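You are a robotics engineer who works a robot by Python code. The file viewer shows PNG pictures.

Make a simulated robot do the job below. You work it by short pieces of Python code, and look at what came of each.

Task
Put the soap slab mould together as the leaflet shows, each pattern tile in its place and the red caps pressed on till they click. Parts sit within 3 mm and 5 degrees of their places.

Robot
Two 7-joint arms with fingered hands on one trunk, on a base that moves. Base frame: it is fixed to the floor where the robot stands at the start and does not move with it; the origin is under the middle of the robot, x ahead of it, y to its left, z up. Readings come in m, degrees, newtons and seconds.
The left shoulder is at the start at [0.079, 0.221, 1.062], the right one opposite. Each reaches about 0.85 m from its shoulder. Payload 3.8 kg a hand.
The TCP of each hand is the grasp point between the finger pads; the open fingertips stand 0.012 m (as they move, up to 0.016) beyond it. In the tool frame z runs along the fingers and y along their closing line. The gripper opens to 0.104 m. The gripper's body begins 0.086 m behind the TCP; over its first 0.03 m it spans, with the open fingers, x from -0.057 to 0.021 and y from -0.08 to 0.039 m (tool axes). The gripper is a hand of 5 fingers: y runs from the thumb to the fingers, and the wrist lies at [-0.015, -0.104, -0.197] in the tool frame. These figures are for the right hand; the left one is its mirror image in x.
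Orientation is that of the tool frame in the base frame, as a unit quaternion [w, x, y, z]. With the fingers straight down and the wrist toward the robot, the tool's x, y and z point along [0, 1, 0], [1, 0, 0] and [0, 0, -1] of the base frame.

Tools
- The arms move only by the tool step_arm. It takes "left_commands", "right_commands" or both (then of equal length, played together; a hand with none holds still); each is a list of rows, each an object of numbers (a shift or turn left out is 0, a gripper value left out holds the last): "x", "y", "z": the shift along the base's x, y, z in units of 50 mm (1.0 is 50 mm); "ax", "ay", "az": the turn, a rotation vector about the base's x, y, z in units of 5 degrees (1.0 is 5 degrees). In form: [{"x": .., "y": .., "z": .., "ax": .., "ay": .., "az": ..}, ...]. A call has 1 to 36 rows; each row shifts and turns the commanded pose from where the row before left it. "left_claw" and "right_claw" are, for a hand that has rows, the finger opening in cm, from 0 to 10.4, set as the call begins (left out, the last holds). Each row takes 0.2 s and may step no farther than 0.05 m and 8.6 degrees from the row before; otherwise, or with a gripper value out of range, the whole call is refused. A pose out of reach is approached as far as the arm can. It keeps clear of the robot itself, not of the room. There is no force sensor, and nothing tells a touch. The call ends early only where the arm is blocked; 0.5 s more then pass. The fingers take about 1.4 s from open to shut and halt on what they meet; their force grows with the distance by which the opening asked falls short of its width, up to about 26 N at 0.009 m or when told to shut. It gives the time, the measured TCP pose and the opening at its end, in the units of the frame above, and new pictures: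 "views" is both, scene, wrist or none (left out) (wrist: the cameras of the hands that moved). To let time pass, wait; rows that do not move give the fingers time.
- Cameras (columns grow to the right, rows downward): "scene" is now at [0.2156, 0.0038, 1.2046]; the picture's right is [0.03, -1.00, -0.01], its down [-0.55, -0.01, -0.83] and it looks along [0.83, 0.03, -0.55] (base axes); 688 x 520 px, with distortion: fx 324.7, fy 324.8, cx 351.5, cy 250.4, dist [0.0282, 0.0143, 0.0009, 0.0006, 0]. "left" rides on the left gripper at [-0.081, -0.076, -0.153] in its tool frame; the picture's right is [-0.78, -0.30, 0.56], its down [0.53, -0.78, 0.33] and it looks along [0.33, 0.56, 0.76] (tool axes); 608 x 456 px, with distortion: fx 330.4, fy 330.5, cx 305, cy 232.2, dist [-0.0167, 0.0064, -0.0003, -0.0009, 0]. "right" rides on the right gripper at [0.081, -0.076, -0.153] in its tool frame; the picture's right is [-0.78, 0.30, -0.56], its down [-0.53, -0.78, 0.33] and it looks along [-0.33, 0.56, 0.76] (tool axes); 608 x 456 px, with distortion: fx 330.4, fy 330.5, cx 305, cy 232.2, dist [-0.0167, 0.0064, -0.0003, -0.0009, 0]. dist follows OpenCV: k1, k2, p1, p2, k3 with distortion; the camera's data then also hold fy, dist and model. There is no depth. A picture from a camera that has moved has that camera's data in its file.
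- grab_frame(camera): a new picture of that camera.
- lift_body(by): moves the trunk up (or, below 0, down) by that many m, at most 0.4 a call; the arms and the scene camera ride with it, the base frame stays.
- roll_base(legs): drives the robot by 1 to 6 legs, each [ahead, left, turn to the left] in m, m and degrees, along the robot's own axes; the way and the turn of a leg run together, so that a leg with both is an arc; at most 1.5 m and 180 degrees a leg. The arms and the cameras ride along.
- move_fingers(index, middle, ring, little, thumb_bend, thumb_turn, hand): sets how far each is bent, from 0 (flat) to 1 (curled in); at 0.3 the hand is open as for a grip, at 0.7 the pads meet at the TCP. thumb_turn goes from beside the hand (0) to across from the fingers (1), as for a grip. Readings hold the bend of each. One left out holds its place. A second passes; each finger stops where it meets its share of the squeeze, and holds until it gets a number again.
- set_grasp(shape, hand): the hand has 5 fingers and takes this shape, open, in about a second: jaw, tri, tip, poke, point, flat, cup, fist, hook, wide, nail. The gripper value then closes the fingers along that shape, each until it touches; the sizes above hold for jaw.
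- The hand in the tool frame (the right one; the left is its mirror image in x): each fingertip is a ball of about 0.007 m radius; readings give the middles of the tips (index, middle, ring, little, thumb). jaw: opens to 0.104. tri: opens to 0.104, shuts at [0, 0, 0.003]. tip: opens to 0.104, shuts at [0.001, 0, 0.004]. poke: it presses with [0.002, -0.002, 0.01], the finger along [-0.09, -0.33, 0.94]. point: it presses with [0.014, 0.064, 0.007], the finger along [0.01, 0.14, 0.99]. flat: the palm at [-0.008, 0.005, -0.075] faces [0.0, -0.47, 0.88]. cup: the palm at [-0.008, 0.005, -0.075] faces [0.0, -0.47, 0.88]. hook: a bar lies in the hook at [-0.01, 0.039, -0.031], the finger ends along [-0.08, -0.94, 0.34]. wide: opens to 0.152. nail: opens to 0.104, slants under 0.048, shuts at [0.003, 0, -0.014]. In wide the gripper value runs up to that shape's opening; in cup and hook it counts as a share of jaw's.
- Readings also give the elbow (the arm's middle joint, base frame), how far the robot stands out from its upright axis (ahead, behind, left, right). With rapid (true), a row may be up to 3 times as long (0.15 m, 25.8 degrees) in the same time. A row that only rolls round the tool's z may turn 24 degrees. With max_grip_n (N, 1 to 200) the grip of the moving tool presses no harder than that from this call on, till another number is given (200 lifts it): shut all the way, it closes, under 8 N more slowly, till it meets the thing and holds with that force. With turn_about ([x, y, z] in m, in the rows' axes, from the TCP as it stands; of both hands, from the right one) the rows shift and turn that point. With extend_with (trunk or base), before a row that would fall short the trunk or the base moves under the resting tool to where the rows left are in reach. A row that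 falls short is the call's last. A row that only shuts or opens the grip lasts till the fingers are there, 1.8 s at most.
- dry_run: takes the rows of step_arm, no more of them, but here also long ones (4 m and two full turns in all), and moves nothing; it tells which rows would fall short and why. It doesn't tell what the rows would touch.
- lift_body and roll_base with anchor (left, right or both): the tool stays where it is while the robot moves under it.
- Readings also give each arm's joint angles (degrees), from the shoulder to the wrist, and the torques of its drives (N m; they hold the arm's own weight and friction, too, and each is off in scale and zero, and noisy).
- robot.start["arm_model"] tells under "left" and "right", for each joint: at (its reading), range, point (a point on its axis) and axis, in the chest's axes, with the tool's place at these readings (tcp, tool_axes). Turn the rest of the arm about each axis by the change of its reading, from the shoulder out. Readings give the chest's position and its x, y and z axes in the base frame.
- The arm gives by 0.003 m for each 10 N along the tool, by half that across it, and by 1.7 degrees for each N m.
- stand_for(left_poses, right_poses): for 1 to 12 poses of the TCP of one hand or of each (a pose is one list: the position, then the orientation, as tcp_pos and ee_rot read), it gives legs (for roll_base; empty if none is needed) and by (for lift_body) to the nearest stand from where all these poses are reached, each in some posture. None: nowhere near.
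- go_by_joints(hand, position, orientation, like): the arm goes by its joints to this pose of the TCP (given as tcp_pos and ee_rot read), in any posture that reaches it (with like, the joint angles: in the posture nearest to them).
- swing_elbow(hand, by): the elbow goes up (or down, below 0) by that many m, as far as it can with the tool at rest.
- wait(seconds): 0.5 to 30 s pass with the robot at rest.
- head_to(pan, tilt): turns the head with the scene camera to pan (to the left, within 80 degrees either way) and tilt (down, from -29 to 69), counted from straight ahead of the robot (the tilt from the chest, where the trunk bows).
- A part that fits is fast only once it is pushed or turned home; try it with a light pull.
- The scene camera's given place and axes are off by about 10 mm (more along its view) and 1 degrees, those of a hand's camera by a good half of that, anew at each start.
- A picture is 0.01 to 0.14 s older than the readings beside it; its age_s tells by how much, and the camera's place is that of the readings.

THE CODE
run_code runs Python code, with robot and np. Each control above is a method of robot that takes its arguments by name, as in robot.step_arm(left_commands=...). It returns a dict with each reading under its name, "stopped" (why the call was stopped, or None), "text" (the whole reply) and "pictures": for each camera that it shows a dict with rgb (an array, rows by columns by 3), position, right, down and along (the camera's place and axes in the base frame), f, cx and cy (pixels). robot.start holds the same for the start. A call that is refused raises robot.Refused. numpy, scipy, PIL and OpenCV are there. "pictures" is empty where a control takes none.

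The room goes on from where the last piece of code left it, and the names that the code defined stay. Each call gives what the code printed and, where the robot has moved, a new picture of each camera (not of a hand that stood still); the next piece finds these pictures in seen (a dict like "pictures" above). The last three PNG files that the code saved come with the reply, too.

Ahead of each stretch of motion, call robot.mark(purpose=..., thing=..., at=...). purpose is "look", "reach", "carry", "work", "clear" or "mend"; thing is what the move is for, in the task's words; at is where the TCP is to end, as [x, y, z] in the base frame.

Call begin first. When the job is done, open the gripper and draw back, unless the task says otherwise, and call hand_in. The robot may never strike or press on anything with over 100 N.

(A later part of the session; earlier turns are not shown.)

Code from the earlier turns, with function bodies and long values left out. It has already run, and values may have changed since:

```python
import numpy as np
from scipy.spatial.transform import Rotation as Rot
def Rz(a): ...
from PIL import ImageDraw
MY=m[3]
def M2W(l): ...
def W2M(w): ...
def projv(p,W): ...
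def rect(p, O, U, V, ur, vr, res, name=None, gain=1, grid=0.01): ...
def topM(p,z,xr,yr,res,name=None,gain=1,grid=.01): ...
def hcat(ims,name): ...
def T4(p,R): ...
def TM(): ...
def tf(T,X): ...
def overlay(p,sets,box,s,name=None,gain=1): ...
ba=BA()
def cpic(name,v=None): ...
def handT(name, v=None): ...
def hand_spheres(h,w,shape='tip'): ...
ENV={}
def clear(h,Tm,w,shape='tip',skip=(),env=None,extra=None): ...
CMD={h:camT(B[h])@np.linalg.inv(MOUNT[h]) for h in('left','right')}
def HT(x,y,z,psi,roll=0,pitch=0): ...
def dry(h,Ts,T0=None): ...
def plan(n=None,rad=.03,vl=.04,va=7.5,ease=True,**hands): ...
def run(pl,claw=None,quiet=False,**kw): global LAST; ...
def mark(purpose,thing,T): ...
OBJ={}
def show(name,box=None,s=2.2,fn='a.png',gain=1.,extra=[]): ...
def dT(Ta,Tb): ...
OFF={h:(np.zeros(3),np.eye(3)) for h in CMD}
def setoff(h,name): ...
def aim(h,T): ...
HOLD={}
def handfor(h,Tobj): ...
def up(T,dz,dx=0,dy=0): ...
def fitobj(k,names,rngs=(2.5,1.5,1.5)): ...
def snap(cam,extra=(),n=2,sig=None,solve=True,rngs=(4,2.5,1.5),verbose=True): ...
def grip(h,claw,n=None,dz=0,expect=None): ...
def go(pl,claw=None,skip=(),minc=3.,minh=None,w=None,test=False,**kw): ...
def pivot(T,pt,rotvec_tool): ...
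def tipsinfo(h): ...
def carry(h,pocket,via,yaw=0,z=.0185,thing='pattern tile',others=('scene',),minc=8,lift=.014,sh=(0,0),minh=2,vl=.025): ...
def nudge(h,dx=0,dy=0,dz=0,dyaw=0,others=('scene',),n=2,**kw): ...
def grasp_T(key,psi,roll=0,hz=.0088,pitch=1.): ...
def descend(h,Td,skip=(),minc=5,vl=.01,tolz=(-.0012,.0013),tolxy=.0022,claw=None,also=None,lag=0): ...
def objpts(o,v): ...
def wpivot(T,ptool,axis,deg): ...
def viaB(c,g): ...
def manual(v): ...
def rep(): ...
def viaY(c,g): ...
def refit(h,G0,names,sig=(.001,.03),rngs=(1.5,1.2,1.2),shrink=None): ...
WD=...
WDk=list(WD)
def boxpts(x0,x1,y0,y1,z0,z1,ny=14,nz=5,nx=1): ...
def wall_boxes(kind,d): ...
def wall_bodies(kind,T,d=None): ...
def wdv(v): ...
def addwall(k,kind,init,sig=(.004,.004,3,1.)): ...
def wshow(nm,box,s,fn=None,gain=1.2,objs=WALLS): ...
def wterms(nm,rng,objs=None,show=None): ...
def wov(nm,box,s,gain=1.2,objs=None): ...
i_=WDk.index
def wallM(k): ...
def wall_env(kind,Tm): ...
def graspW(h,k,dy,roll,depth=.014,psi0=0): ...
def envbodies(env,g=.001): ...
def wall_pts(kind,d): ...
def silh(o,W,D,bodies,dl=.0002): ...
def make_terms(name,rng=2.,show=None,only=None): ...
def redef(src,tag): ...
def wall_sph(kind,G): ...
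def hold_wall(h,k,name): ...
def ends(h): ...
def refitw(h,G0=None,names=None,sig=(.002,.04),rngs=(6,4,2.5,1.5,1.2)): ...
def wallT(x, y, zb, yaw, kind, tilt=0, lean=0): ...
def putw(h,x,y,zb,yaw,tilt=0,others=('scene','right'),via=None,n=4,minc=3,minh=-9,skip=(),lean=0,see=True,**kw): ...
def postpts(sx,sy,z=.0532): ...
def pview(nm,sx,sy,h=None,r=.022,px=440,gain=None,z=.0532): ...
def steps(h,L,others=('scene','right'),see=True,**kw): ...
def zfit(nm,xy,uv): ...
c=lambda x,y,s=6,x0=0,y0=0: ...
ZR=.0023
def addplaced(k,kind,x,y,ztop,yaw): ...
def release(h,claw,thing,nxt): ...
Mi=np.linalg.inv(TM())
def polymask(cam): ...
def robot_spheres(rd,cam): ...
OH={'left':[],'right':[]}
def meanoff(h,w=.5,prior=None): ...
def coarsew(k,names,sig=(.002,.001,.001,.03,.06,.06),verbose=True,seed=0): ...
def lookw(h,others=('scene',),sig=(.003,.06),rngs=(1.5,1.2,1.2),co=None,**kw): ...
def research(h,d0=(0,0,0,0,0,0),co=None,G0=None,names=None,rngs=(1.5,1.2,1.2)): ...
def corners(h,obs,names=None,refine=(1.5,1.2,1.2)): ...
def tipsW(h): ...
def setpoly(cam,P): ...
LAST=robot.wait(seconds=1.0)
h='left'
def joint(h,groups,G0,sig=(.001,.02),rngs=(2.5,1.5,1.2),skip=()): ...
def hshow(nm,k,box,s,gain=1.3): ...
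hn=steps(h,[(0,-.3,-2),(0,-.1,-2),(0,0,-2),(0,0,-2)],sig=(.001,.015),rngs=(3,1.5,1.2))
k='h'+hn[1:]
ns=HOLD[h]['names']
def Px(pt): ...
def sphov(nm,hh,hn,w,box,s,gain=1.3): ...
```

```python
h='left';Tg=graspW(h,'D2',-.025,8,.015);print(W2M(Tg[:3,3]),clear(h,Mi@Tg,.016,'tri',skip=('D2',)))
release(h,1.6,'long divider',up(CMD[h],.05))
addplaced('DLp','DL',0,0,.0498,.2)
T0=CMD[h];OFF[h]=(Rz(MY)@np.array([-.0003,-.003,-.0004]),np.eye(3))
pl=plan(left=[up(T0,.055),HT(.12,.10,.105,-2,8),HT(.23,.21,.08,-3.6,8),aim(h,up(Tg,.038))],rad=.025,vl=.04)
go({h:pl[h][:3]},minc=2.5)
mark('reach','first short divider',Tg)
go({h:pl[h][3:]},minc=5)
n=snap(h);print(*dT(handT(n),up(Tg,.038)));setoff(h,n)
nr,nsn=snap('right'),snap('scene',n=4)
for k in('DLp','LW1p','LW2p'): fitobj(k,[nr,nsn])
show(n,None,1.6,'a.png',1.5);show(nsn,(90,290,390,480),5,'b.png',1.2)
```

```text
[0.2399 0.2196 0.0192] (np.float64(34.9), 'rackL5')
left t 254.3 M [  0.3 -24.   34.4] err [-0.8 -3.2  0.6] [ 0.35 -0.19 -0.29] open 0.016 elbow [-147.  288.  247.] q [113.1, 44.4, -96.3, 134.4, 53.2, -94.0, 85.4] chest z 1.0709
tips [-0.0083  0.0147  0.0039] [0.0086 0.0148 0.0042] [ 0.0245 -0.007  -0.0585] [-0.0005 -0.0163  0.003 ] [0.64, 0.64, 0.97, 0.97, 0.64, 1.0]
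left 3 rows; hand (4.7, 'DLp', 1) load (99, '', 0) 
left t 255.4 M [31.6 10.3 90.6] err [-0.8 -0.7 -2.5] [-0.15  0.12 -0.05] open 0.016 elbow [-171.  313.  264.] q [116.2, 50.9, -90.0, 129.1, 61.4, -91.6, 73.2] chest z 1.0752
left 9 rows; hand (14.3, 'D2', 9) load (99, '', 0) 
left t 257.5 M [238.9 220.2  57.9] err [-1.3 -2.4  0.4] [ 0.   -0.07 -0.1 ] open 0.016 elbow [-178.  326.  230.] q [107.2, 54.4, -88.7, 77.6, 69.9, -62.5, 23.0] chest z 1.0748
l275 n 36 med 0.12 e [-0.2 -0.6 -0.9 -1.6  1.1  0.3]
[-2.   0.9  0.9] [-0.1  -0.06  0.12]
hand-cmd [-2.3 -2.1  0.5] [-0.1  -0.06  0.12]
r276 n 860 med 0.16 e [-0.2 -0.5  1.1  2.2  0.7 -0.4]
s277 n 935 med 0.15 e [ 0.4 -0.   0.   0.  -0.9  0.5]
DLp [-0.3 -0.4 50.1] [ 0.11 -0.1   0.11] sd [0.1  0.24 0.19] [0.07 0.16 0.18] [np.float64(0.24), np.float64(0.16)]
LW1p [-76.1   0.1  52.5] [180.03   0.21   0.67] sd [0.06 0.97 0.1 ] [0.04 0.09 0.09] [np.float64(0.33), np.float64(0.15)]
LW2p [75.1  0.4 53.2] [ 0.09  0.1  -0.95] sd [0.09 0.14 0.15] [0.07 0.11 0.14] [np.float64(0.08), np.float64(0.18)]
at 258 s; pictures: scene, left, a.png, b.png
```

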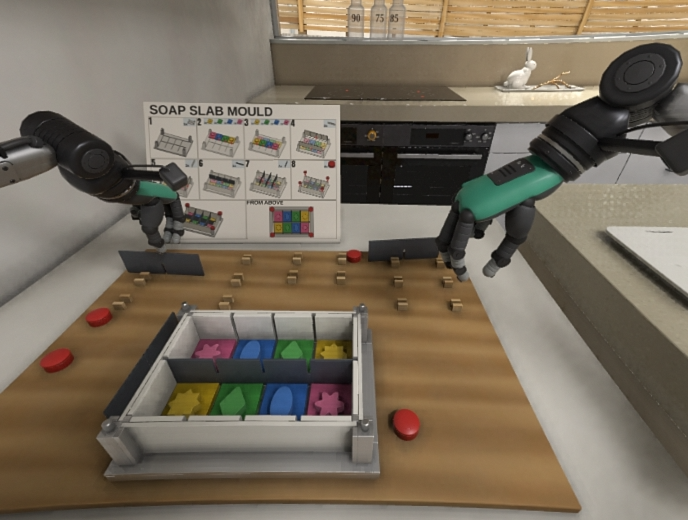

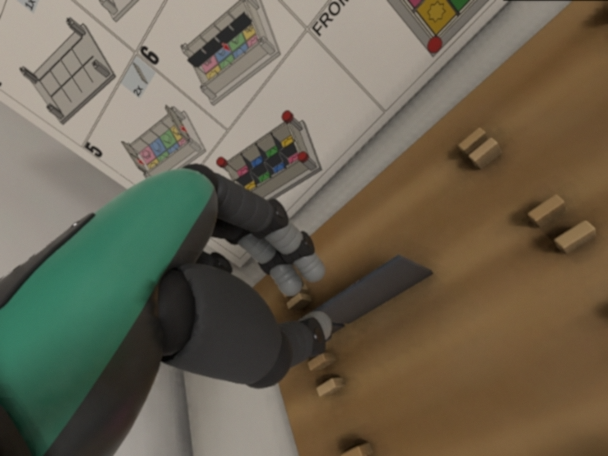

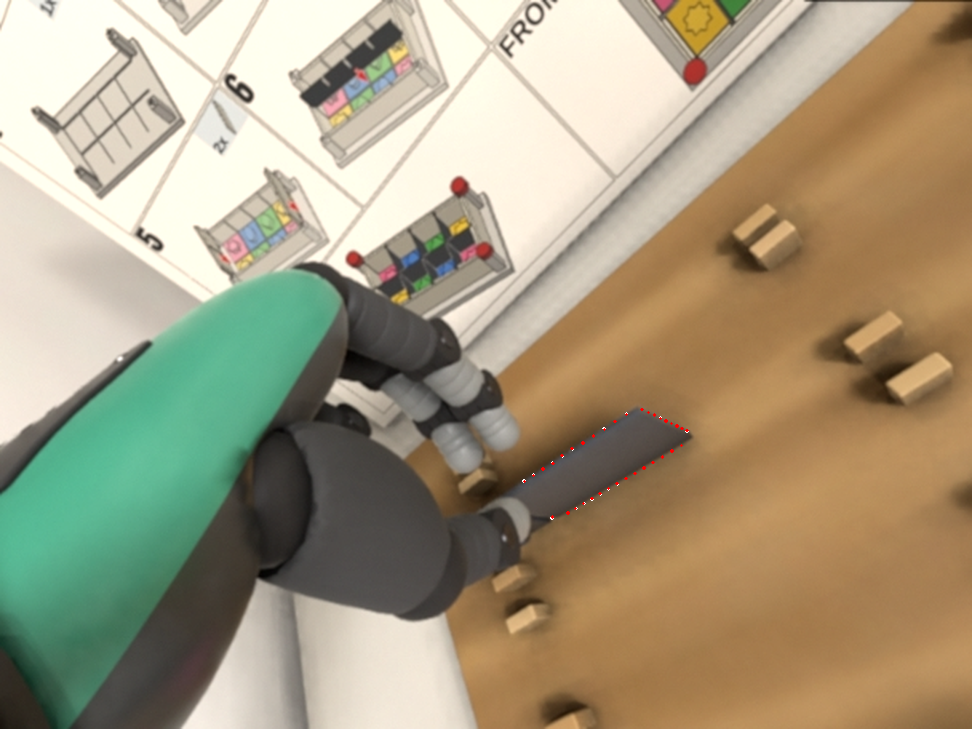

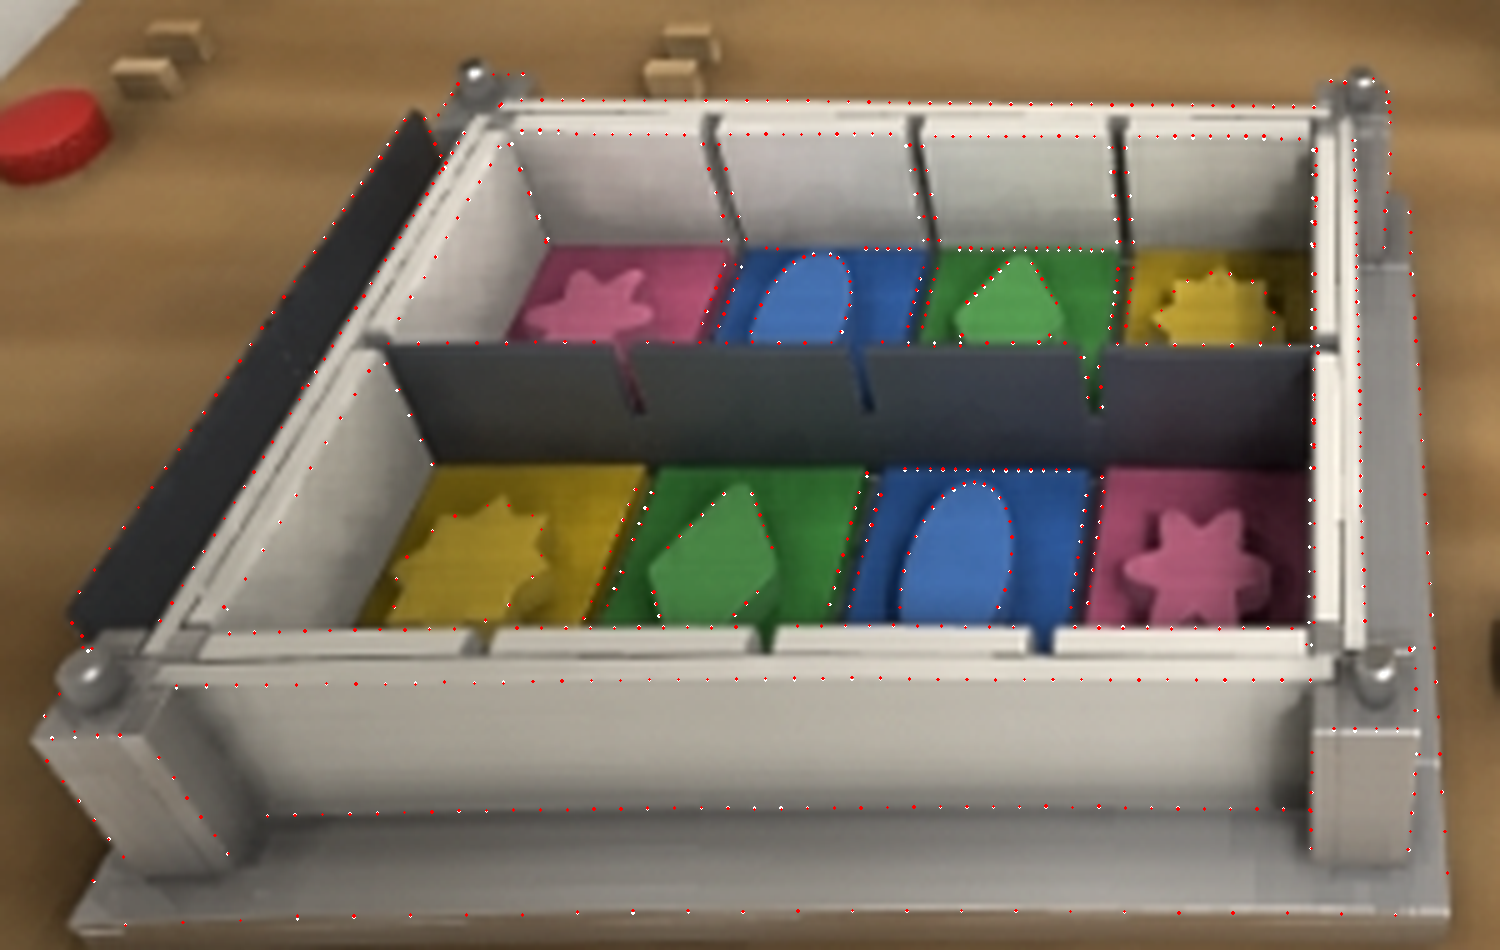

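```python
OFF[h]=(Rz(MY)@np.array([-.0016,-.0026,.0001]),OFF[h][1]);Tg=Tg@T4([0,.0004,0],np.eye(3))
go(plan(vl=.013,left=[aim(h,up(Tg,.028)),aim(h,Tg)],rad=.006),minc=4,skip=('D2',))
n=snap(h);d=dT(handT(n),Tg);print('at grasp',*d)
assert np.abs(d[0]).max()<2.2
hold_wall(h,'D2',n)
r=grip(h,.02)
r=run({h:[CMD[h].copy()]})
print(np.array(LAST['left_fingertips']),LAST['left_bend'])
hn=lookw(h,('scene','right'),co=(.002,.001,.001,.01,.06,.05));tipsW(h)
```

```text
left 5 rows; hand (32.0, 'rackL5', 5) load (99, '', 0) 
left t 258.8 M [241.8 218.6  18.9] err [-0.1 -3.6 -0.1] [-0.18 -0.22  0.18] open 0.016 elbow [-175.  325.  220.] q [105.3, 54.0, -92.0, 77.5, 68.5, -57.8, 25.4] chest z 1.0734
l278 n 29 med 0.06 e [ 1.2 -0.  -0.8 -1.   1.9 -0.1]
at grasp [ 0.2 -1.4  1.2] [-0.08 -0.08  0.18]
left t 260.5 M [242.  218.2  19. ] err [ 0.1 -4.  -0. ] [-0.18 -0.21  0.02] open 0.0 elbow [-175.  325.  220.] q [105.3, 54.0, -92.0, 77.5, 68.6, -57.8, 25.4] chest z 1.0734
tips [-0.0082  0.0061  0.0038] [0.0088 0.0054 0.0038] [ 0.0251 -0.0067 -0.0613] [-0.0006 -0.0067  0.0028] [0.7, 0.7, 0.99, 1.0, 0.7, 1.0]
left t 261.1 M [242.  218.2  19.1] err [ 0.1 -4.   0.1] [-0.18 -0.22  0.18] open 0.0 elbow [-175.  325.  220.] q [105.3, 54.0, -92.0, 77.5, 68.6, -57.8, 25.4] chest z 1.0734
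[[-0.0082  0.0061  0.0038]
 [ 0.0088  0.0054  0.0038]
 [ 0.0253 -0.0045 -0.0653]
 [ 0.037  -0.0073 -0.0695]
 [-0.0006 -0.0067  0.0028]] [0.7, 0.7, 1.0, 1.0, 0.7, 1.0]
l279 n 1 med 0.0 e [0. 0. 0. 0. 0. 0.]
s280 n 843 med 0.15 e [ 0.7  0.3 -0.   0.6 -1.4  0.9]
r281 n 791 med 0.15 e [ 0.2 -0.4  1.2  2.4 -0.3 -0.6]
  coarse [ 0.9  0.8 -1.2] [-0.2  2.9  2.1]
  l279 held pts 27 0.09
  s280 held pts 60 0.16
  r281 held pts 50 0.15
slip mm [ 0.8  0.5 -0.2] deg [-0.1  2.3  1.8] sd [0.23 0.23 0.55] [0.18 0.16 0.11]
held at [242.3 245.1  34. ] ypr [-1.93  2.32 -0.06]
hand-cmd [-1.5 -3.9  1.3] [-0.18 -0.11  0.21]
  end 1 bottom [242.8 318.  -13.9] top [244.8 318.   33.9]
  end -1 bottom [237.9 172.3 -13.7] top [239.9 172.3  34. ]
tips in part frame [[5.7, -34.7, -18.3], [5.3, -17.8, -16.0], [-7.0, -26.9, -16.8]] open 0.0
at 261 s; pictures: scene, left, held.png
```

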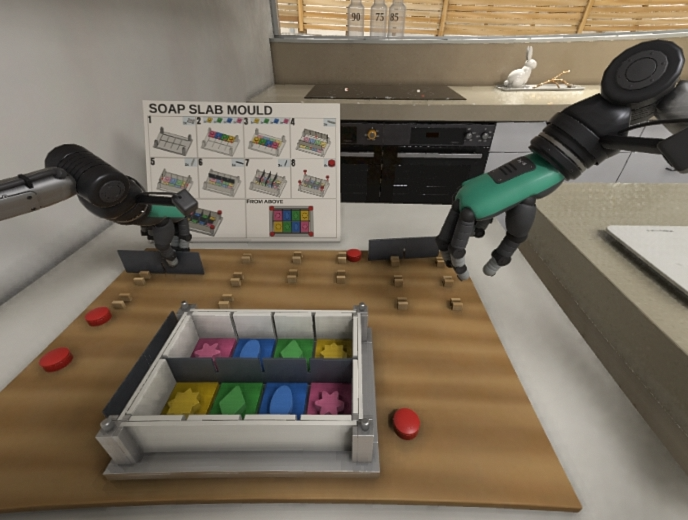

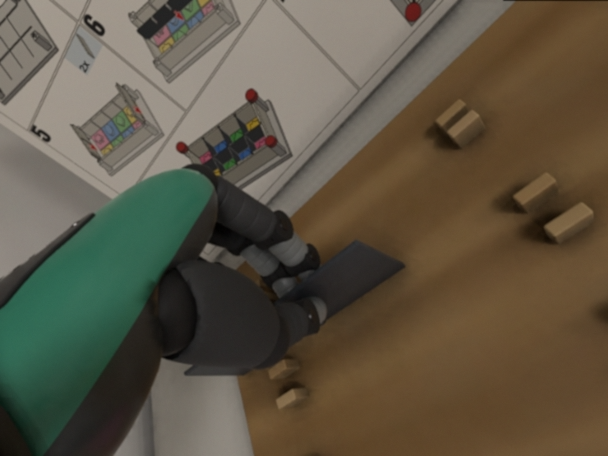

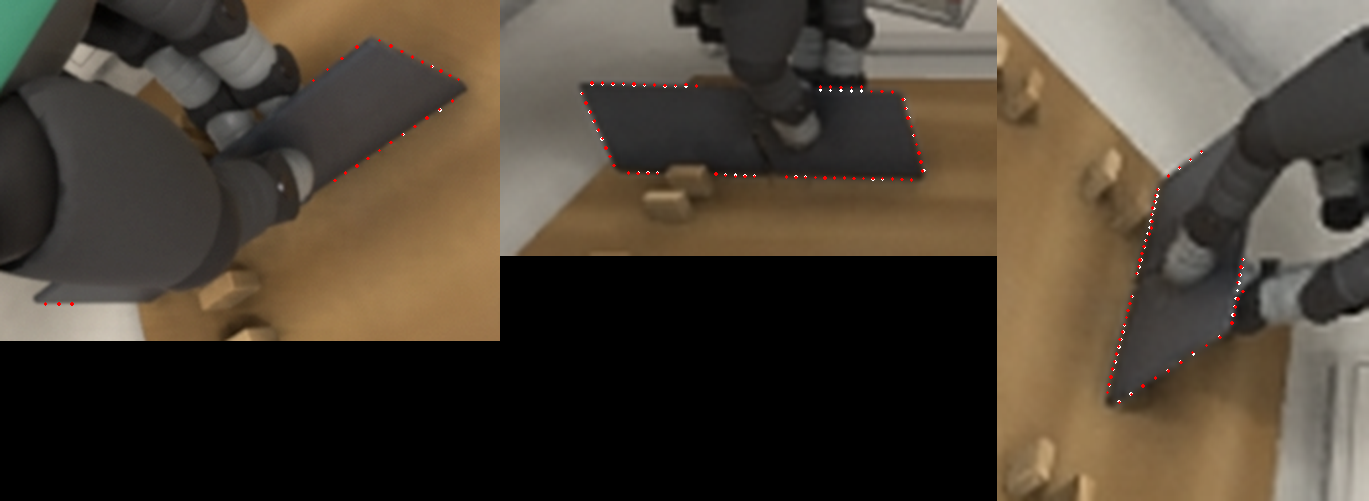

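```python
mark('carry','first short divider',handfor(h,wallT(0,.055,ZR,-90,'DS')))
OFF[h]=(Rz(MY)@np.array([-.0008,-.0018,-.0002]),np.eye(3))
W_=[up(CMD[h],.035),aim(h,handfor(h,wallT(.21,.215,.070,-14,'DS'))),aim(h,handfor(h,wallT(.11,.135,.088,-50,'DS'))),aim(h,handfor(h,wallT(.01,.06,.080,-87,'DS'))),aim(h,handfor(h,wallT(0,.055,.065,-90,'DS')))]
print(dry(h,W_+[aim(h,handfor(h,wallT(0,.055,0,-90,'DS')))]),clear(h,Mi@handfor(h,wallT(0,.055,ZR,-90,'DS')),.014,'tri'))
go(plan(left=W_,rad=.025,vl=.033,va=7),minc=8,minh=5)
hn=lookw(h,('scene','right'),co=(.002,.001,.002,.03,.06,.05));tipsW(h)
```

```text
every row is in reach (np.float64(7.1), 'DLp')
left 16 rows; hand (38.7, 'rackL3', 1) load (12.6, 'LW2p', 16) 
left t 264.7 M [-28.2  53.3  98.9] err [-2.1 -3.9 -0.4] [ 0.14 -0.    0.17] open 0.0 elbow [-275.  385.  222.] q [102.3, 76.8, -75.2, 122.7, 119.5, -68.0, -48.1] chest z 1.0761
l282 n 426 med 0.25 e [ 2.6 -1.5 -0.8 -2.3 -2.   2.5]
s283 n 743 med 0.16 e [ 0.6  0.2 -0.1  0.4 -1.4  0.5]
r284 n 725 med 0.16 e [ 0.3 -0.4  1.2  2.5 -0.6 -0.6]
  coarse [ 0.1  0.2 -0.8] [-1.2 -0.2  0.1]
  l282 held pts 21 0.14
  s283 held pts 29 0.24
  r284 held pts 54 0.3
slip mm [ 0.1  0.  -0.3] deg [-1.   0.3  0.3] sd [0.11 0.09 0.13] [0.11 0.17 0.07]
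held at [ -1.4  54.2 111.7] ypr [-89.55   0.37  -0.8 ]
hand-cmd [-2.2 -2.6 -1.1] [ 0.05 -0.22  0.19]
  end 1 bottom [70.8 55.  62.9] top [ 71.5  54.7 110.7]
  end -1 bottom [-75.   53.9  64.9] top [-74.3  53.6 112.7]
tips in part frame [[5.5, -34.4, -18.6], [5.2, -17.6, -16.0], [-7.2, -26.6, -17.0]] open 0.0
at 265 s; pictures: scene, left, held.png
```

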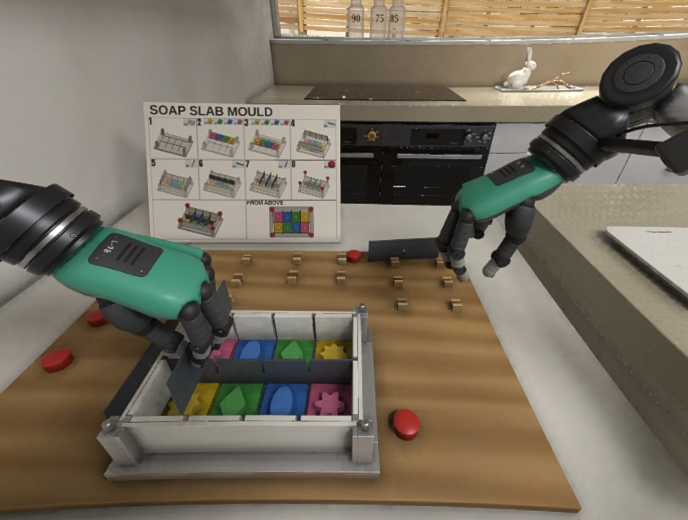

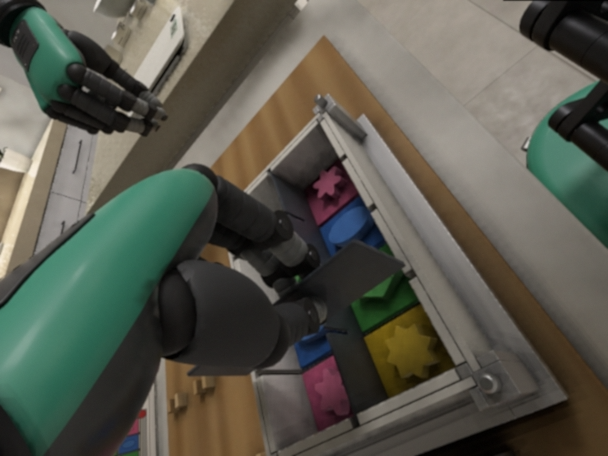

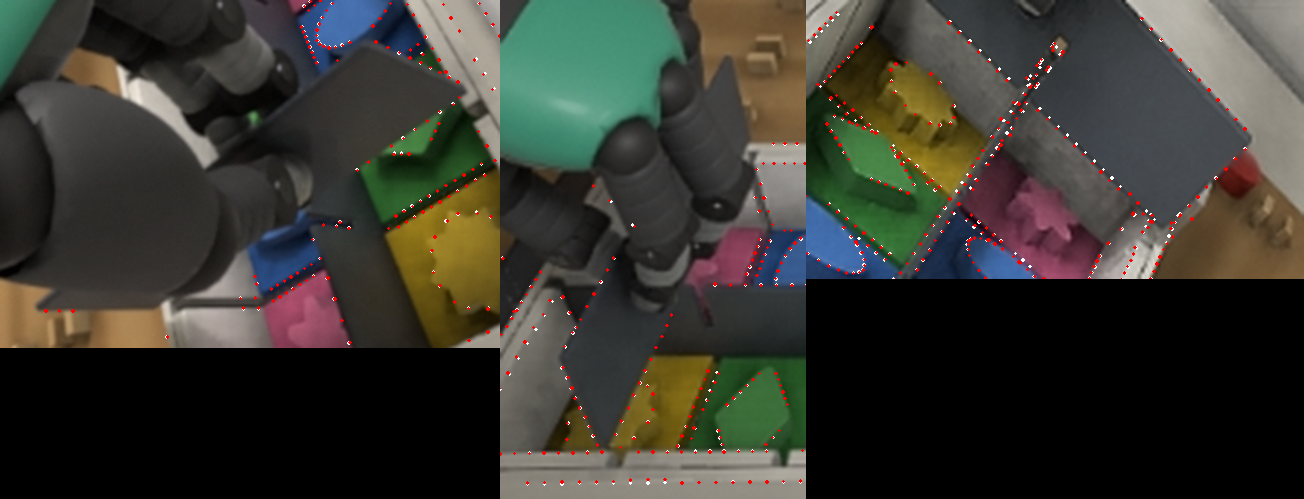

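```python
def gview(nm,x,y,z=.0525,g=None): return topM(cpic(nm),z,(x-.01,x+.01),(y-.01,y+.01),.00007,None,g or (1.7 if nm[0]=='l' else 1.1),.002)
def sview(nm,y,g=None):
    R=Rz(MY);return rect(cpic(nm),M2W([-.0016,0,0]),R[:,1],np.array([0,0,1.]),(y+.01,y-.01),(.054,.02),.00012,None,g or (2.2 if nm[0]=='l' else 1.6),.002 if 0 else .005)
a=hcat([gview('l282',-.071,.055),gview('s277',-.071,.055),gview('s277',.071,.055),gview('l282',.071,.055),sview('l282',.055),sview('s277',.055)],'a.png')
hcat([gview('l272',-.071,0),gview('s277',-.071,0),gview('l272',-.071,-.055),gview('s277',-.071,-.055),gview('l272',.071,-.055),gview('s277',.071,-.055)],'b.png')
hcat([gview('s277',.071,0),sview('s277',0),sview('s277',-.055),sview('l272',-.055),sview('l282',0),sview('l282',-.055)],'c.png')
```

```text
at 265 s; pictures: a.png, b.png, c.png
```

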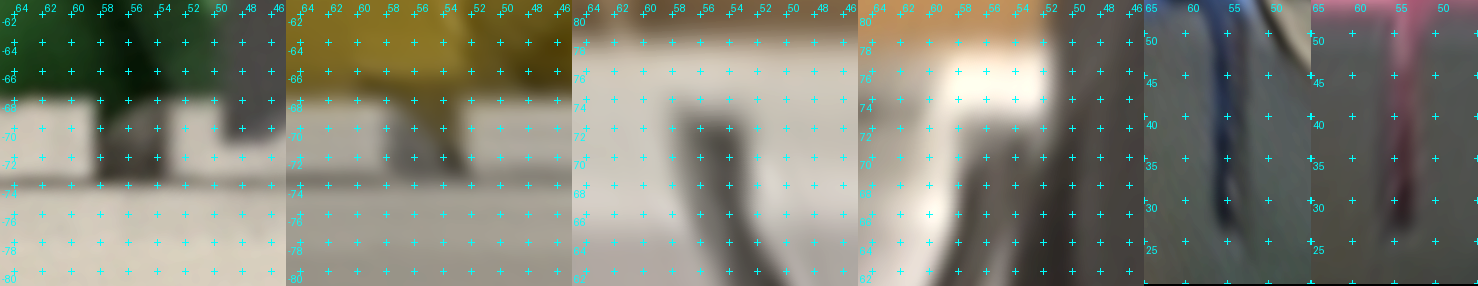

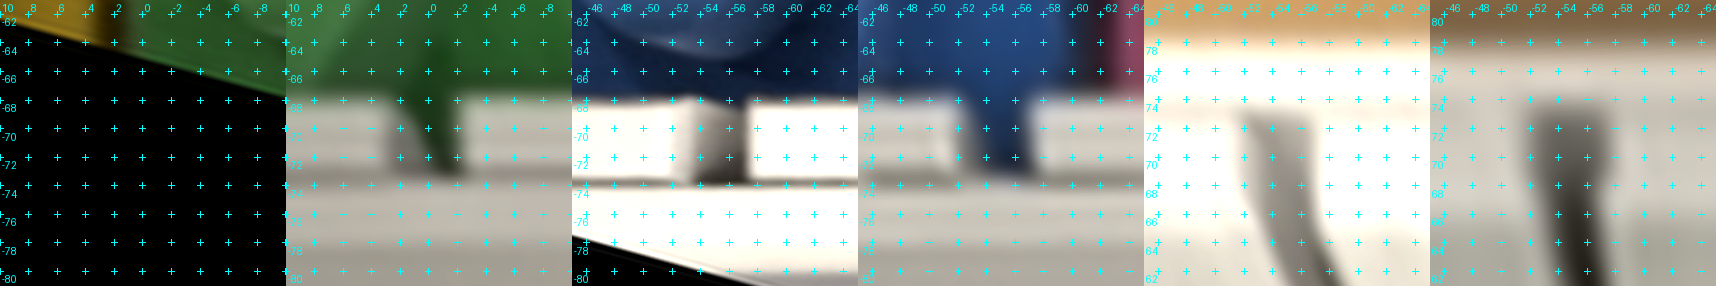

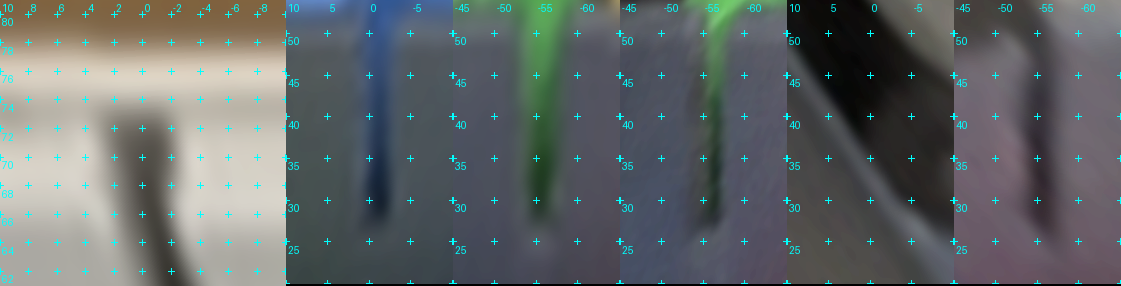

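```python
hk={'h279':['l279','s280','r281'],'h282':['l282','s283','r284']}
wd_old=ba.v['wd'].copy();pr_old=ba.pr['wd']
for k in hk:
    OBJ[k]['pts']=lambda v:wall_pts('DS',wdv(v));OBJ[k]['bodies']=lambda T:wall_bodies('DS',T,wdv(ba.v));OBJ[k]['deps']=list(dict.fromkeys(OBJ[k]['deps']+['wd']))
s=np.ones(len(WDk))*1e-5
for k in('LDS','HD'): s[i_(k)]=.002
s[i_('td')]=.0003
ba.pr['wd']=(wd_old.copy(),s)
for rng in (2,1.5,1.2):
    t=[(f,list(dict.fromkeys(d)),rb_) for k,L in hk.items() for nm in L for f,d,rb_ in make_terms(nm,rng,only=[k])]+sum([make_terms(nm,rng,only=['D1','D3']) for nm in('s277','r276','s249','r248','s280')],[])
    ba.solve(t,list(hk)+['wd','D1','D3'])
print({k:round(float(v)*1000,2) for k,v in wdv(ba.v).items() if k in('LDS','HD','td')},(ba.sd['wd'][[i_('LDS'),i_('HD'),i_('td')]]*1000).round(2),ba.v['D1'],ba.v['D3'])
ba.pr['wd']=pr_old
for k in hk:
    Tm=np.linalg.inv(TM())@OBJ[k]['T'](ba.v);print(k,(Tm[:3,3]*1000).round(1),Rot.from_matrix(Tm[:3,:3]).as_euler('ZYX',degrees=True).round(2))
hcat([hshow('l282','h282',(180,225,420,390),3.5,1.9),hshow('s283','h282',(160,275,240,415),5,1.5),hshow('r284','h282',(250,0,390,85),4.5,1.2)],'a.png')
```

```text
{'td': 2.05, 'HD': 49.15, 'LDS': 146.03} [0.14 0.16 0.16] [ 0.019   0.1492 89.417  -0.0002] [ 0.2957 -0.2108  7.0833 -0.0007]
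h279 [242.  245.   34.8] [-1.86  1.97  0.03]
h282 [ -1.3  54.3 112. ] [-89.48   0.34  -1.19]
at 265 s; pictures: a.png
```

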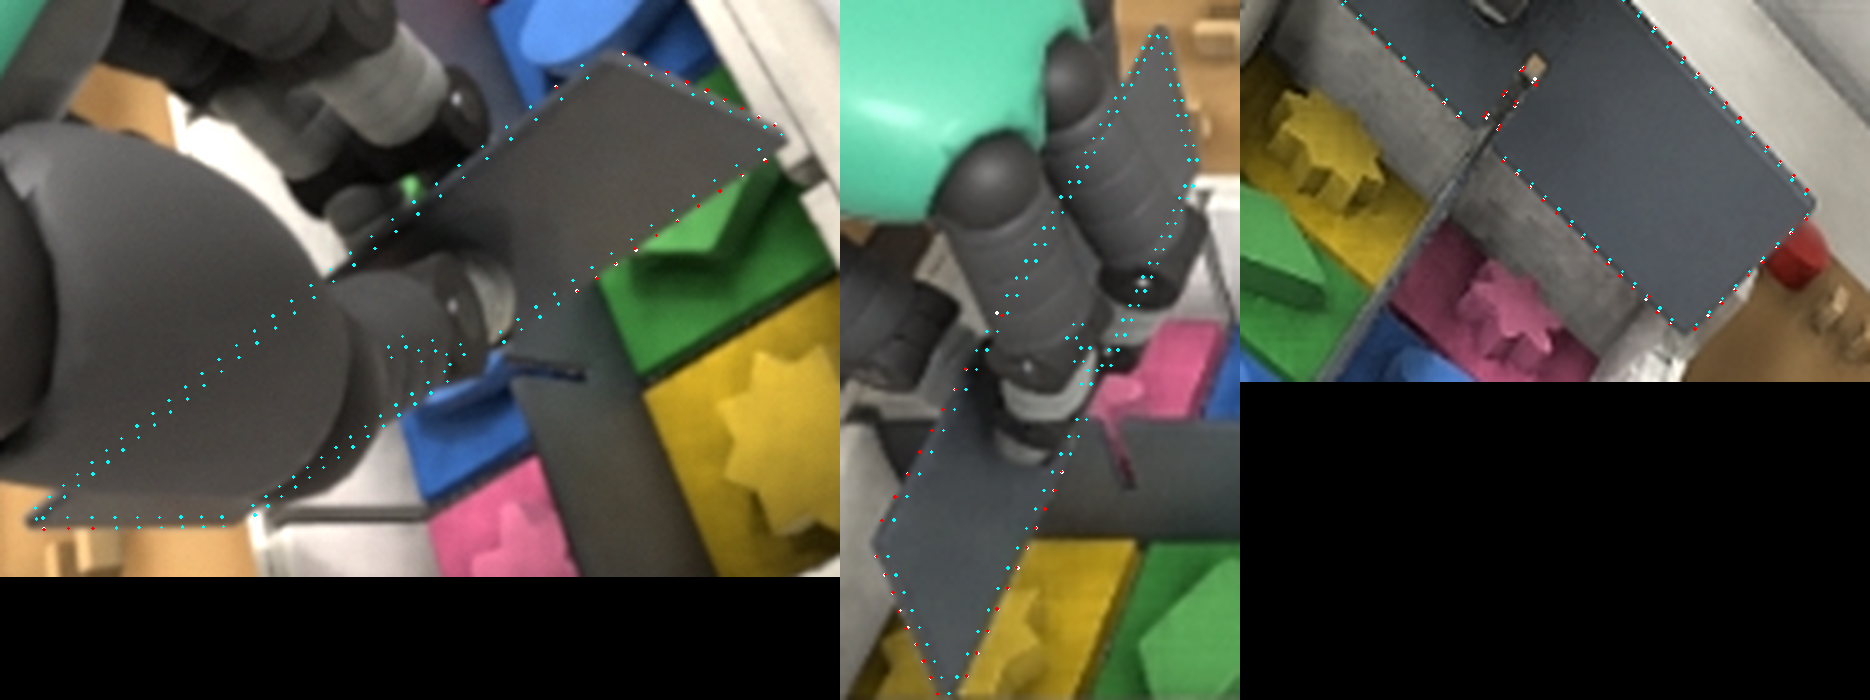

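```python
ba.v['wd'][:]=wd_old;ba.v['wd'][i_('td')]=.0028;s[i_('td')]=1e-5;ba.pr['wd']=(ba.v['wd'].copy(),s)
for rng in (2,1.5,1.2):
    t=[(f,list(dict.fromkeys(d)),rb_) for k,L in hk.items() for nm in L for f,d,rb_ in make_terms(nm,rng,only=[k])]+sum([make_terms(nm,rng,only=['D1','D3']) for nm in('s277','r276','s249','r248','s280','r229','r228','l234','l246','r211','l133')],[])
    ba.solve(t,list(hk)+['wd','D1','D3'])
print({k:round(float(v)*1000,2) for k,v in wdv(ba.v).items() if k in('LDS','HD','td')},ba.v['D1']*[1e3,1e3,1,1],ba.v['D3']*[1e3,1e3,1,1])
ba.pr['wd']=pr_old;WD.update(wdv(ba.v))
for k in('D1','D3'): ENV[k]=wall_env('DS',wallM(k))
d_=wdv(ba.v);P_=wall_pts('DS',d_);HOLD[h]['pts']=lambda v,P=P_:P;HOLD[h]['bodies']=lambda T,d=d_:wall_bodies('DS',T,d)
HOLD[h]['G']=np.linalg.inv(handT('l282'))@OBJ['h282']['T'](ba.v);HOLD[h]['Tm']=Mi@OBJ['h282']['T'](ba.v);ends(h)
OH['left']=[];meanoff('left',prior=(-1.2,-2.,-.5))
hn=putw(h,-.0003,.0553,.0555,-90,others=('scene','right'),via=.004,n=4,sig=(.001,.02),rngs=(2.5,1.5,1.2));tipsW(h)
k='h'+hn[1:];ns=HOLD[h]['names'];hcat([hshow(ns[0],k,(180,225,420,390),3.5,1.9),hshow(ns[1],k,(160,275,240,425),5,1.5),hshow(ns[2],k,(250,0,390,85),4.5,1.2)],'held.png')
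```

```text
{'td': 2.8, 'HD': 48.32, 'LDS': 145.84} [ 19.982  149.6463  89.6573  -0.0069] [ 296.1421 -210.8003    7.3658    0.0017]
  end 1 bottom [70.8 54.8 62.1] top [ 71.6  54.6 110.4]
  end -1 bottom [-75.   53.7  64.7] top [-74.2  53.5 113. ]
aim off [-1.7 -2.3 -0.8]
left 4 rows; hand (33.9, 'DLp', 4) load (4.1, 'LW2p', 4) 
left t 266.1 M [-27.5  54.9  88.7] err [-2.2 -3.4 -1.9] [0.02 0.05 0.13] open 0.0 elbow [-278.  385.  220.] q [101.2, 77.7, -75.4, 123.3, 119.1, -66.6, -50.2] chest z 1.0761
l285 n 422 med 0.25 e [ 2.1 -1.2 -0.6 -2.5 -1.3  2. ]
s286 n 730 med 0.15 e [ 0.2 -0.2  0.  -0.4 -0.6  0.2]
r287 n 728 med 0.14 e [ 0.5 -0.5  1.   1.9 -1.  -0.4]
  l285 held pts 27 0.22
  s286 held pts 25 0.4
  r287 held pts 58 0.25
slip mm [-1.1 -0.2  0.3] deg [ 0.9 -0.4  0.9] sd [0.1  0.09 0.12] [0.1  0.15 0.06]
held at [ -0.9  56.5 104.7] ypr [-89.3   -0.44   1.  ]
hand-cmd [-2.1 -2.1 -0.3] [ 0.01 -0.31 -0.01]
  end 1 bottom [72.8 57.1 57.6] top [ 72.   57.4 105.9]
  end -1 bottom [-73.   55.3  55.1] top [-73.8  55.6 103.4]
tips in part frame [[5.5, -34.4, -19.0], [6.6, -18.7, -16.5], [-6.7, -26.7, -16.9]] open 0.0
at 266 s; pictures: scene, left, held.png
```

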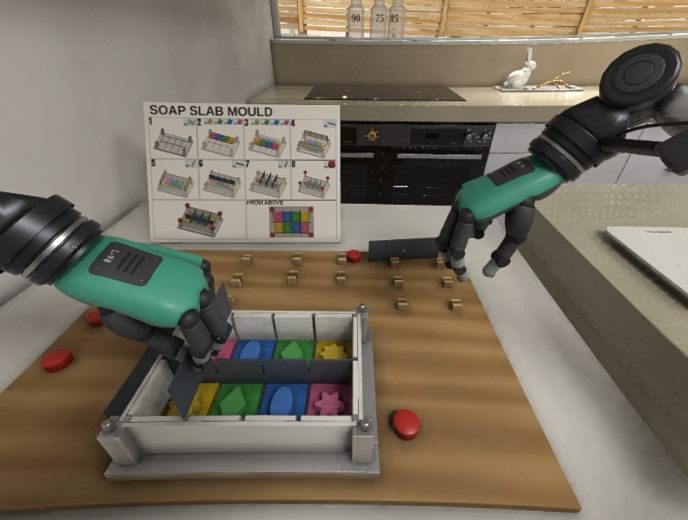

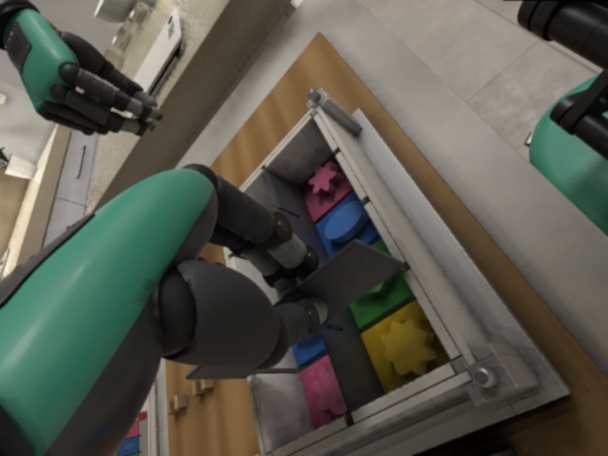

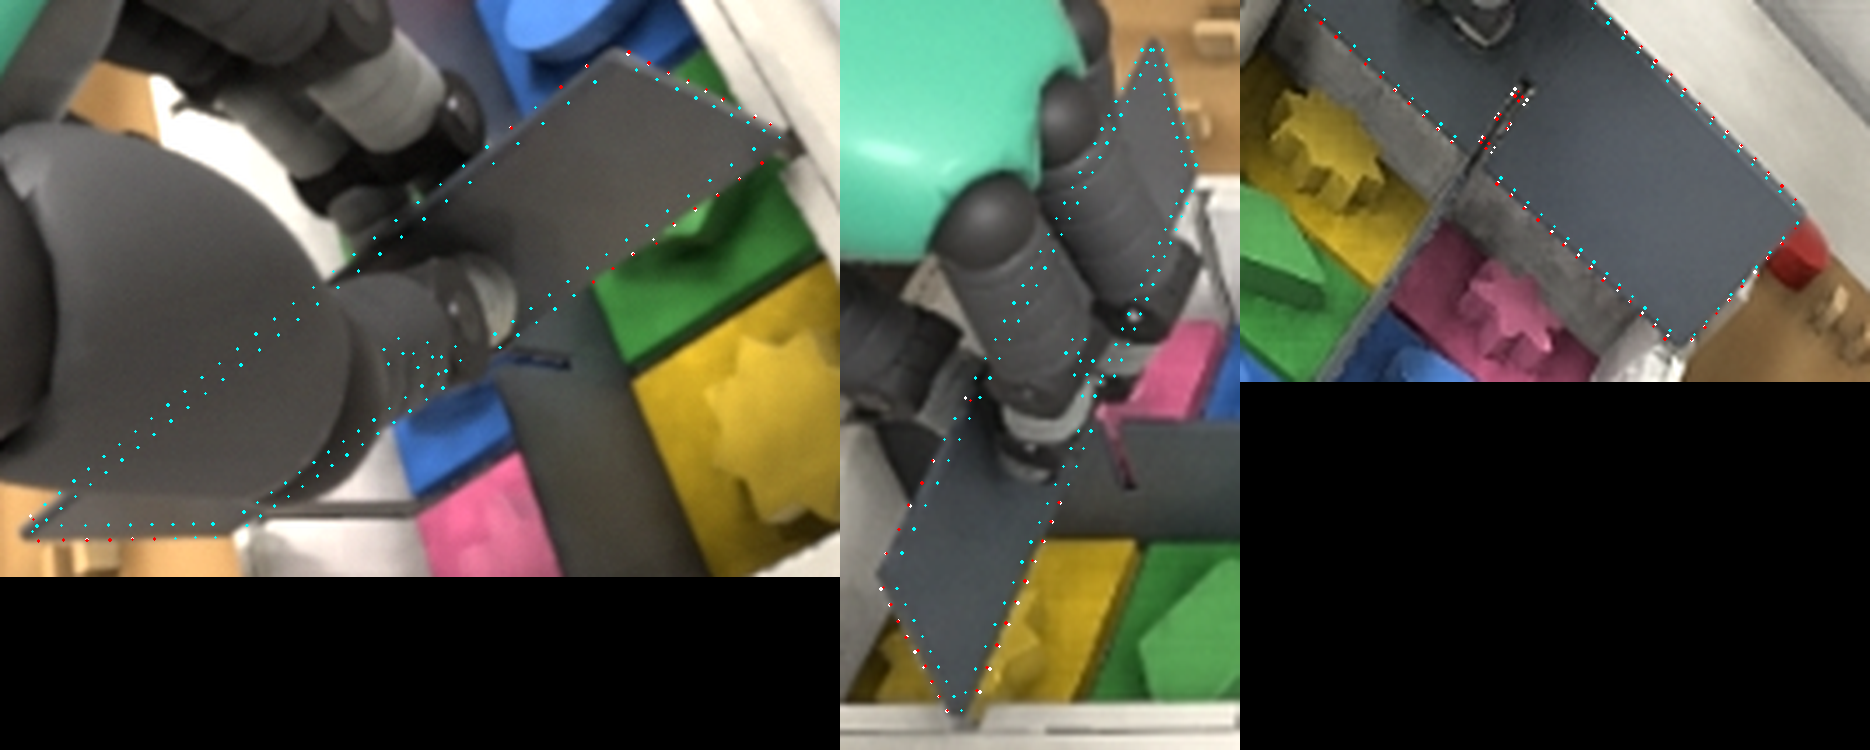

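```python
hn=steps(h,[(-.1,-.5,-.5,-.8),(0,-.35,-1.2,-.5),(0,0,-1.8),(0,0,-1.8),(0,0,-1.8)],sig=(.001,.02),rngs=(3,1.5,1.2));tipsW(h)
k='h'+hn[1:];ns=HOLD[h]['names'];hcat([hshow(ns[0],k,(180,225,420,390),3.5,1.9),hshow(ns[1],k,(160,275,240,425),5,1.5),hshow(ns[2],k,(250,0,390,85),4.5,1.2)],'held.png')
```

```text
left t 267.5 M [-26.7  55.9  84.5] err [-1.2 -2.1  1. ] [0.01 0.01 0.04] open 0.0 elbow [-282.  386.  219.] q [100.3, 77.5, -75.7, 123.0, 119.2, -66.4, -52.0] chest z 1.0761
l288 n 410 med 0.22 e [ 1.4 -0.4 -0.3 -0.3 -3.9  3.1]
s289 n 721 med 0.16 e [ 0.2 -0.1  0.  -0.4 -0.6  0.1]
r290 n 716 med 0.13 e [ 0.4 -0.5  1.   1.9 -0.6 -0.5]
  l288 held pts 30 0.18
  s289 held pts 26 0.36
  r290 held pts 60 0.23
slip mm [-0.2  0.1 -0.1] deg [-0.1 -0.1  0.2] sd [0.1  0.09 0.11] [0.1  0.15 0.06]
held at [-0.6 56.2 98.2] ypr [-90.33  -0.51   0.9 ]
hand-cmd [-1.8 -1.9  0.5] [ 0.01 -0.35  0.11]
  end 1 bottom [73.  55.3 51. ] top [72.3 55.8 99.3]
  end -1 bottom [-72.8  56.1  48.7] top [-73.5  56.6  97. ]
tips in part frame [[5.6, -34.4, -19.0], [6.7, -18.8, -16.4], [-6.6, -26.7, -16.8]] open 0.0
at 268 s; pictures: scene, left, held.png
```

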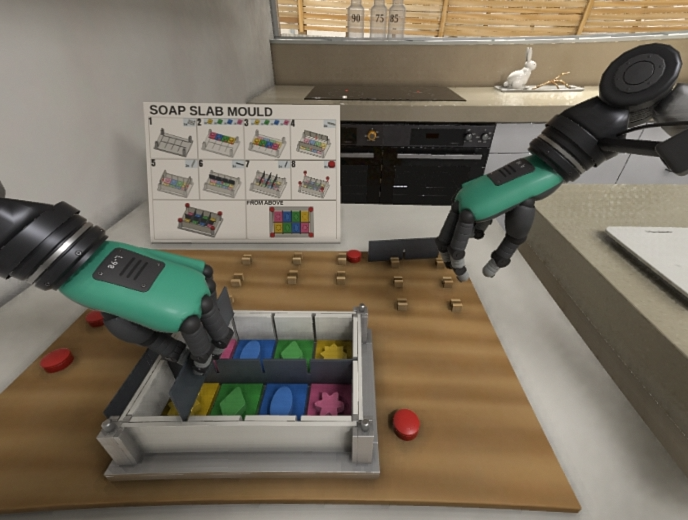

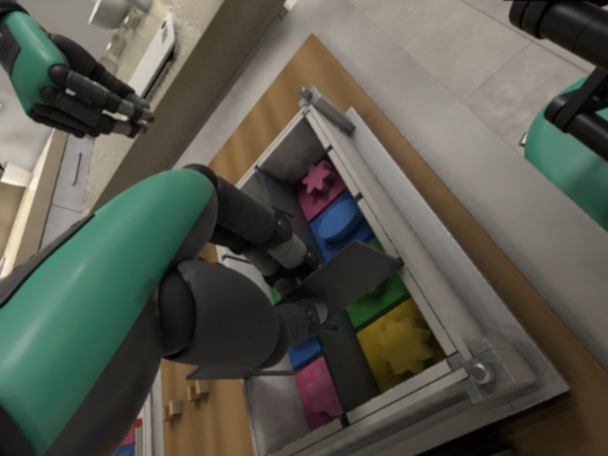

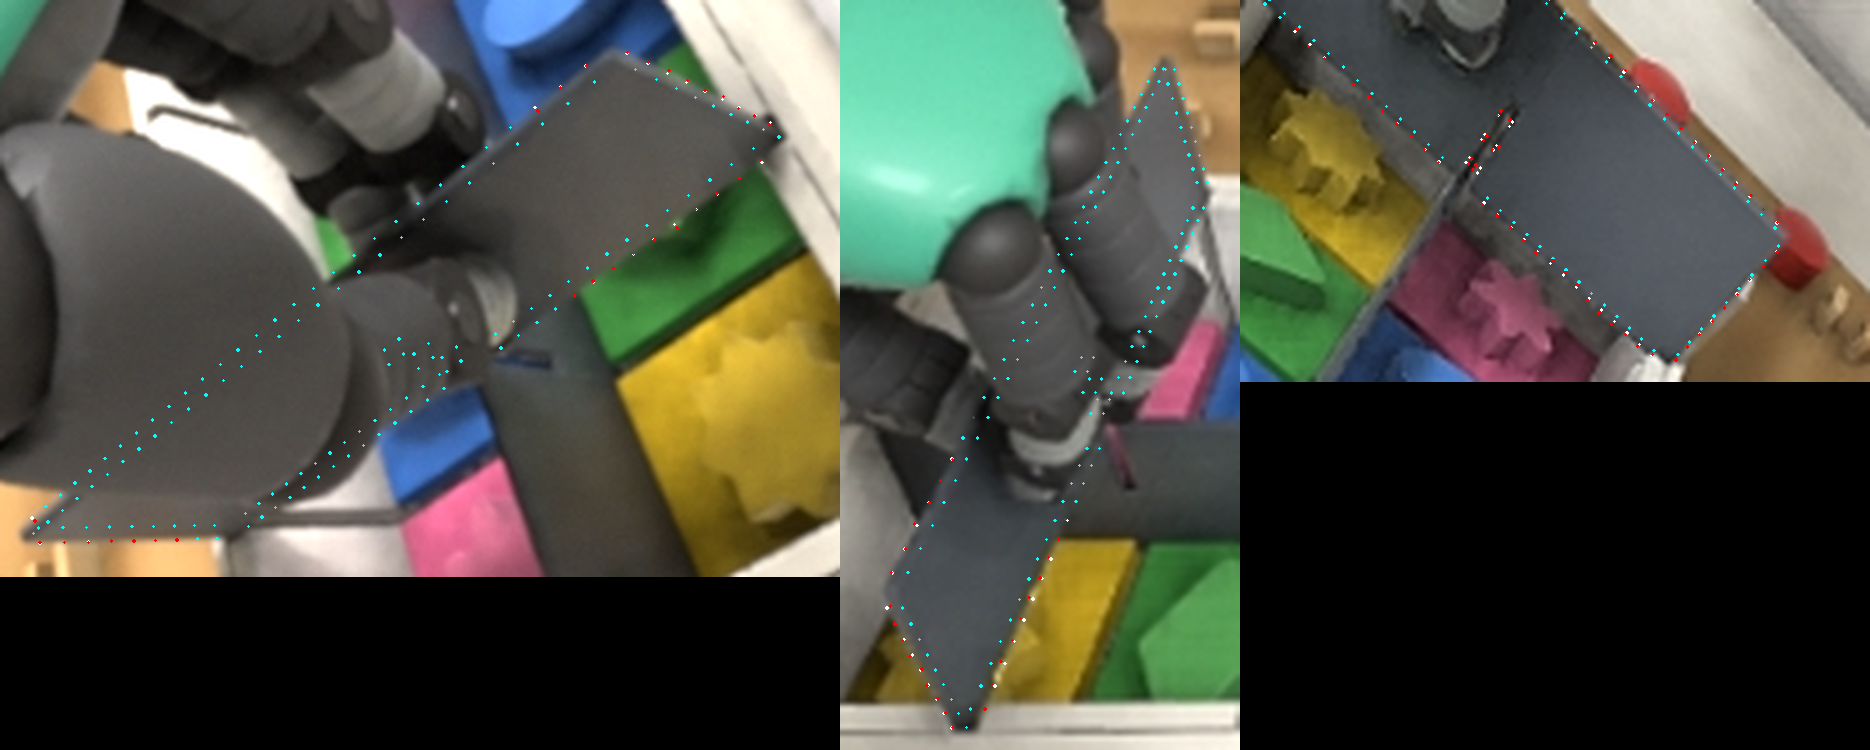

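```python
hn=steps(h,[(0,-.2,-2.5,.1,.2,.4),(0,-.3,-4,.1,.2,.4),(0,0,-6),(0,0,-6),(0,0,-5),(0,0,-4),(0,0,-4)],sig=(.001,.02),rngs=(3,1.5,1.2));tipsW(h)
k='h'+hn[1:];ns=HOLD[h]['names'];hcat([hshow(ns[0],k,(180,225,420,390),3.5,1.9),hshow(ns[1],k,(160,285,250,435),5,1.5),hshow(ns[2],k,(230,0,370,100),4.5,1.2)],'held.png')
```

```text
left t 269.2 M [-26.2  54.   52.9] err [-1.2 -3.3  0.5] [ 0.03 -0.08 -0.14] open 0.0 elbow [-278.  387.  220.] q [105.3, 77.8, -85.8, 123.4, 118.2, -62.6, -54.0] chest z 1.0721
l291 n 355 med 0.26 e [ 1.6 -0.6 -0.2 -3.5 -1.5  3.6]
s292 n 689 med 0.14 e [ 0.2  0.1 -0.  -0.  -0.4  0.3]
r293 n 705 med 0.14 e [ 0.4 -0.7  0.8  1.6 -0.8 -0.6]
  l291 held pts 20 0.17
  s292 held pts 15 0.45
  r293 held pts 53 0.15
slip mm [-0.3  0.1 -0. ] deg [-0.1 -0.5 -0. ] sd [0.11 0.1  0.11] [0.11 0.16 0.08]
held at [ 0.3 55.4 66.3] ypr [-90.31  -0.5   -0.1 ]
hand-cmd [-1.7 -1.9  0.1] [ 0.16 -0.24 -0.07]
  end 1 bottom [73.1 54.6 17.8] top [73.2 55.  66.1]
  end -1 bottom [-72.7  55.4  18.1] top [-72.6  55.8  66.4]
tips in part frame [[5.7, -34.5, -19.1], [6.8, -18.8, -16.5], [-6.5, -26.8, -16.8]] open 0.0
at 269 s; pictures: scene, left, held.png
```

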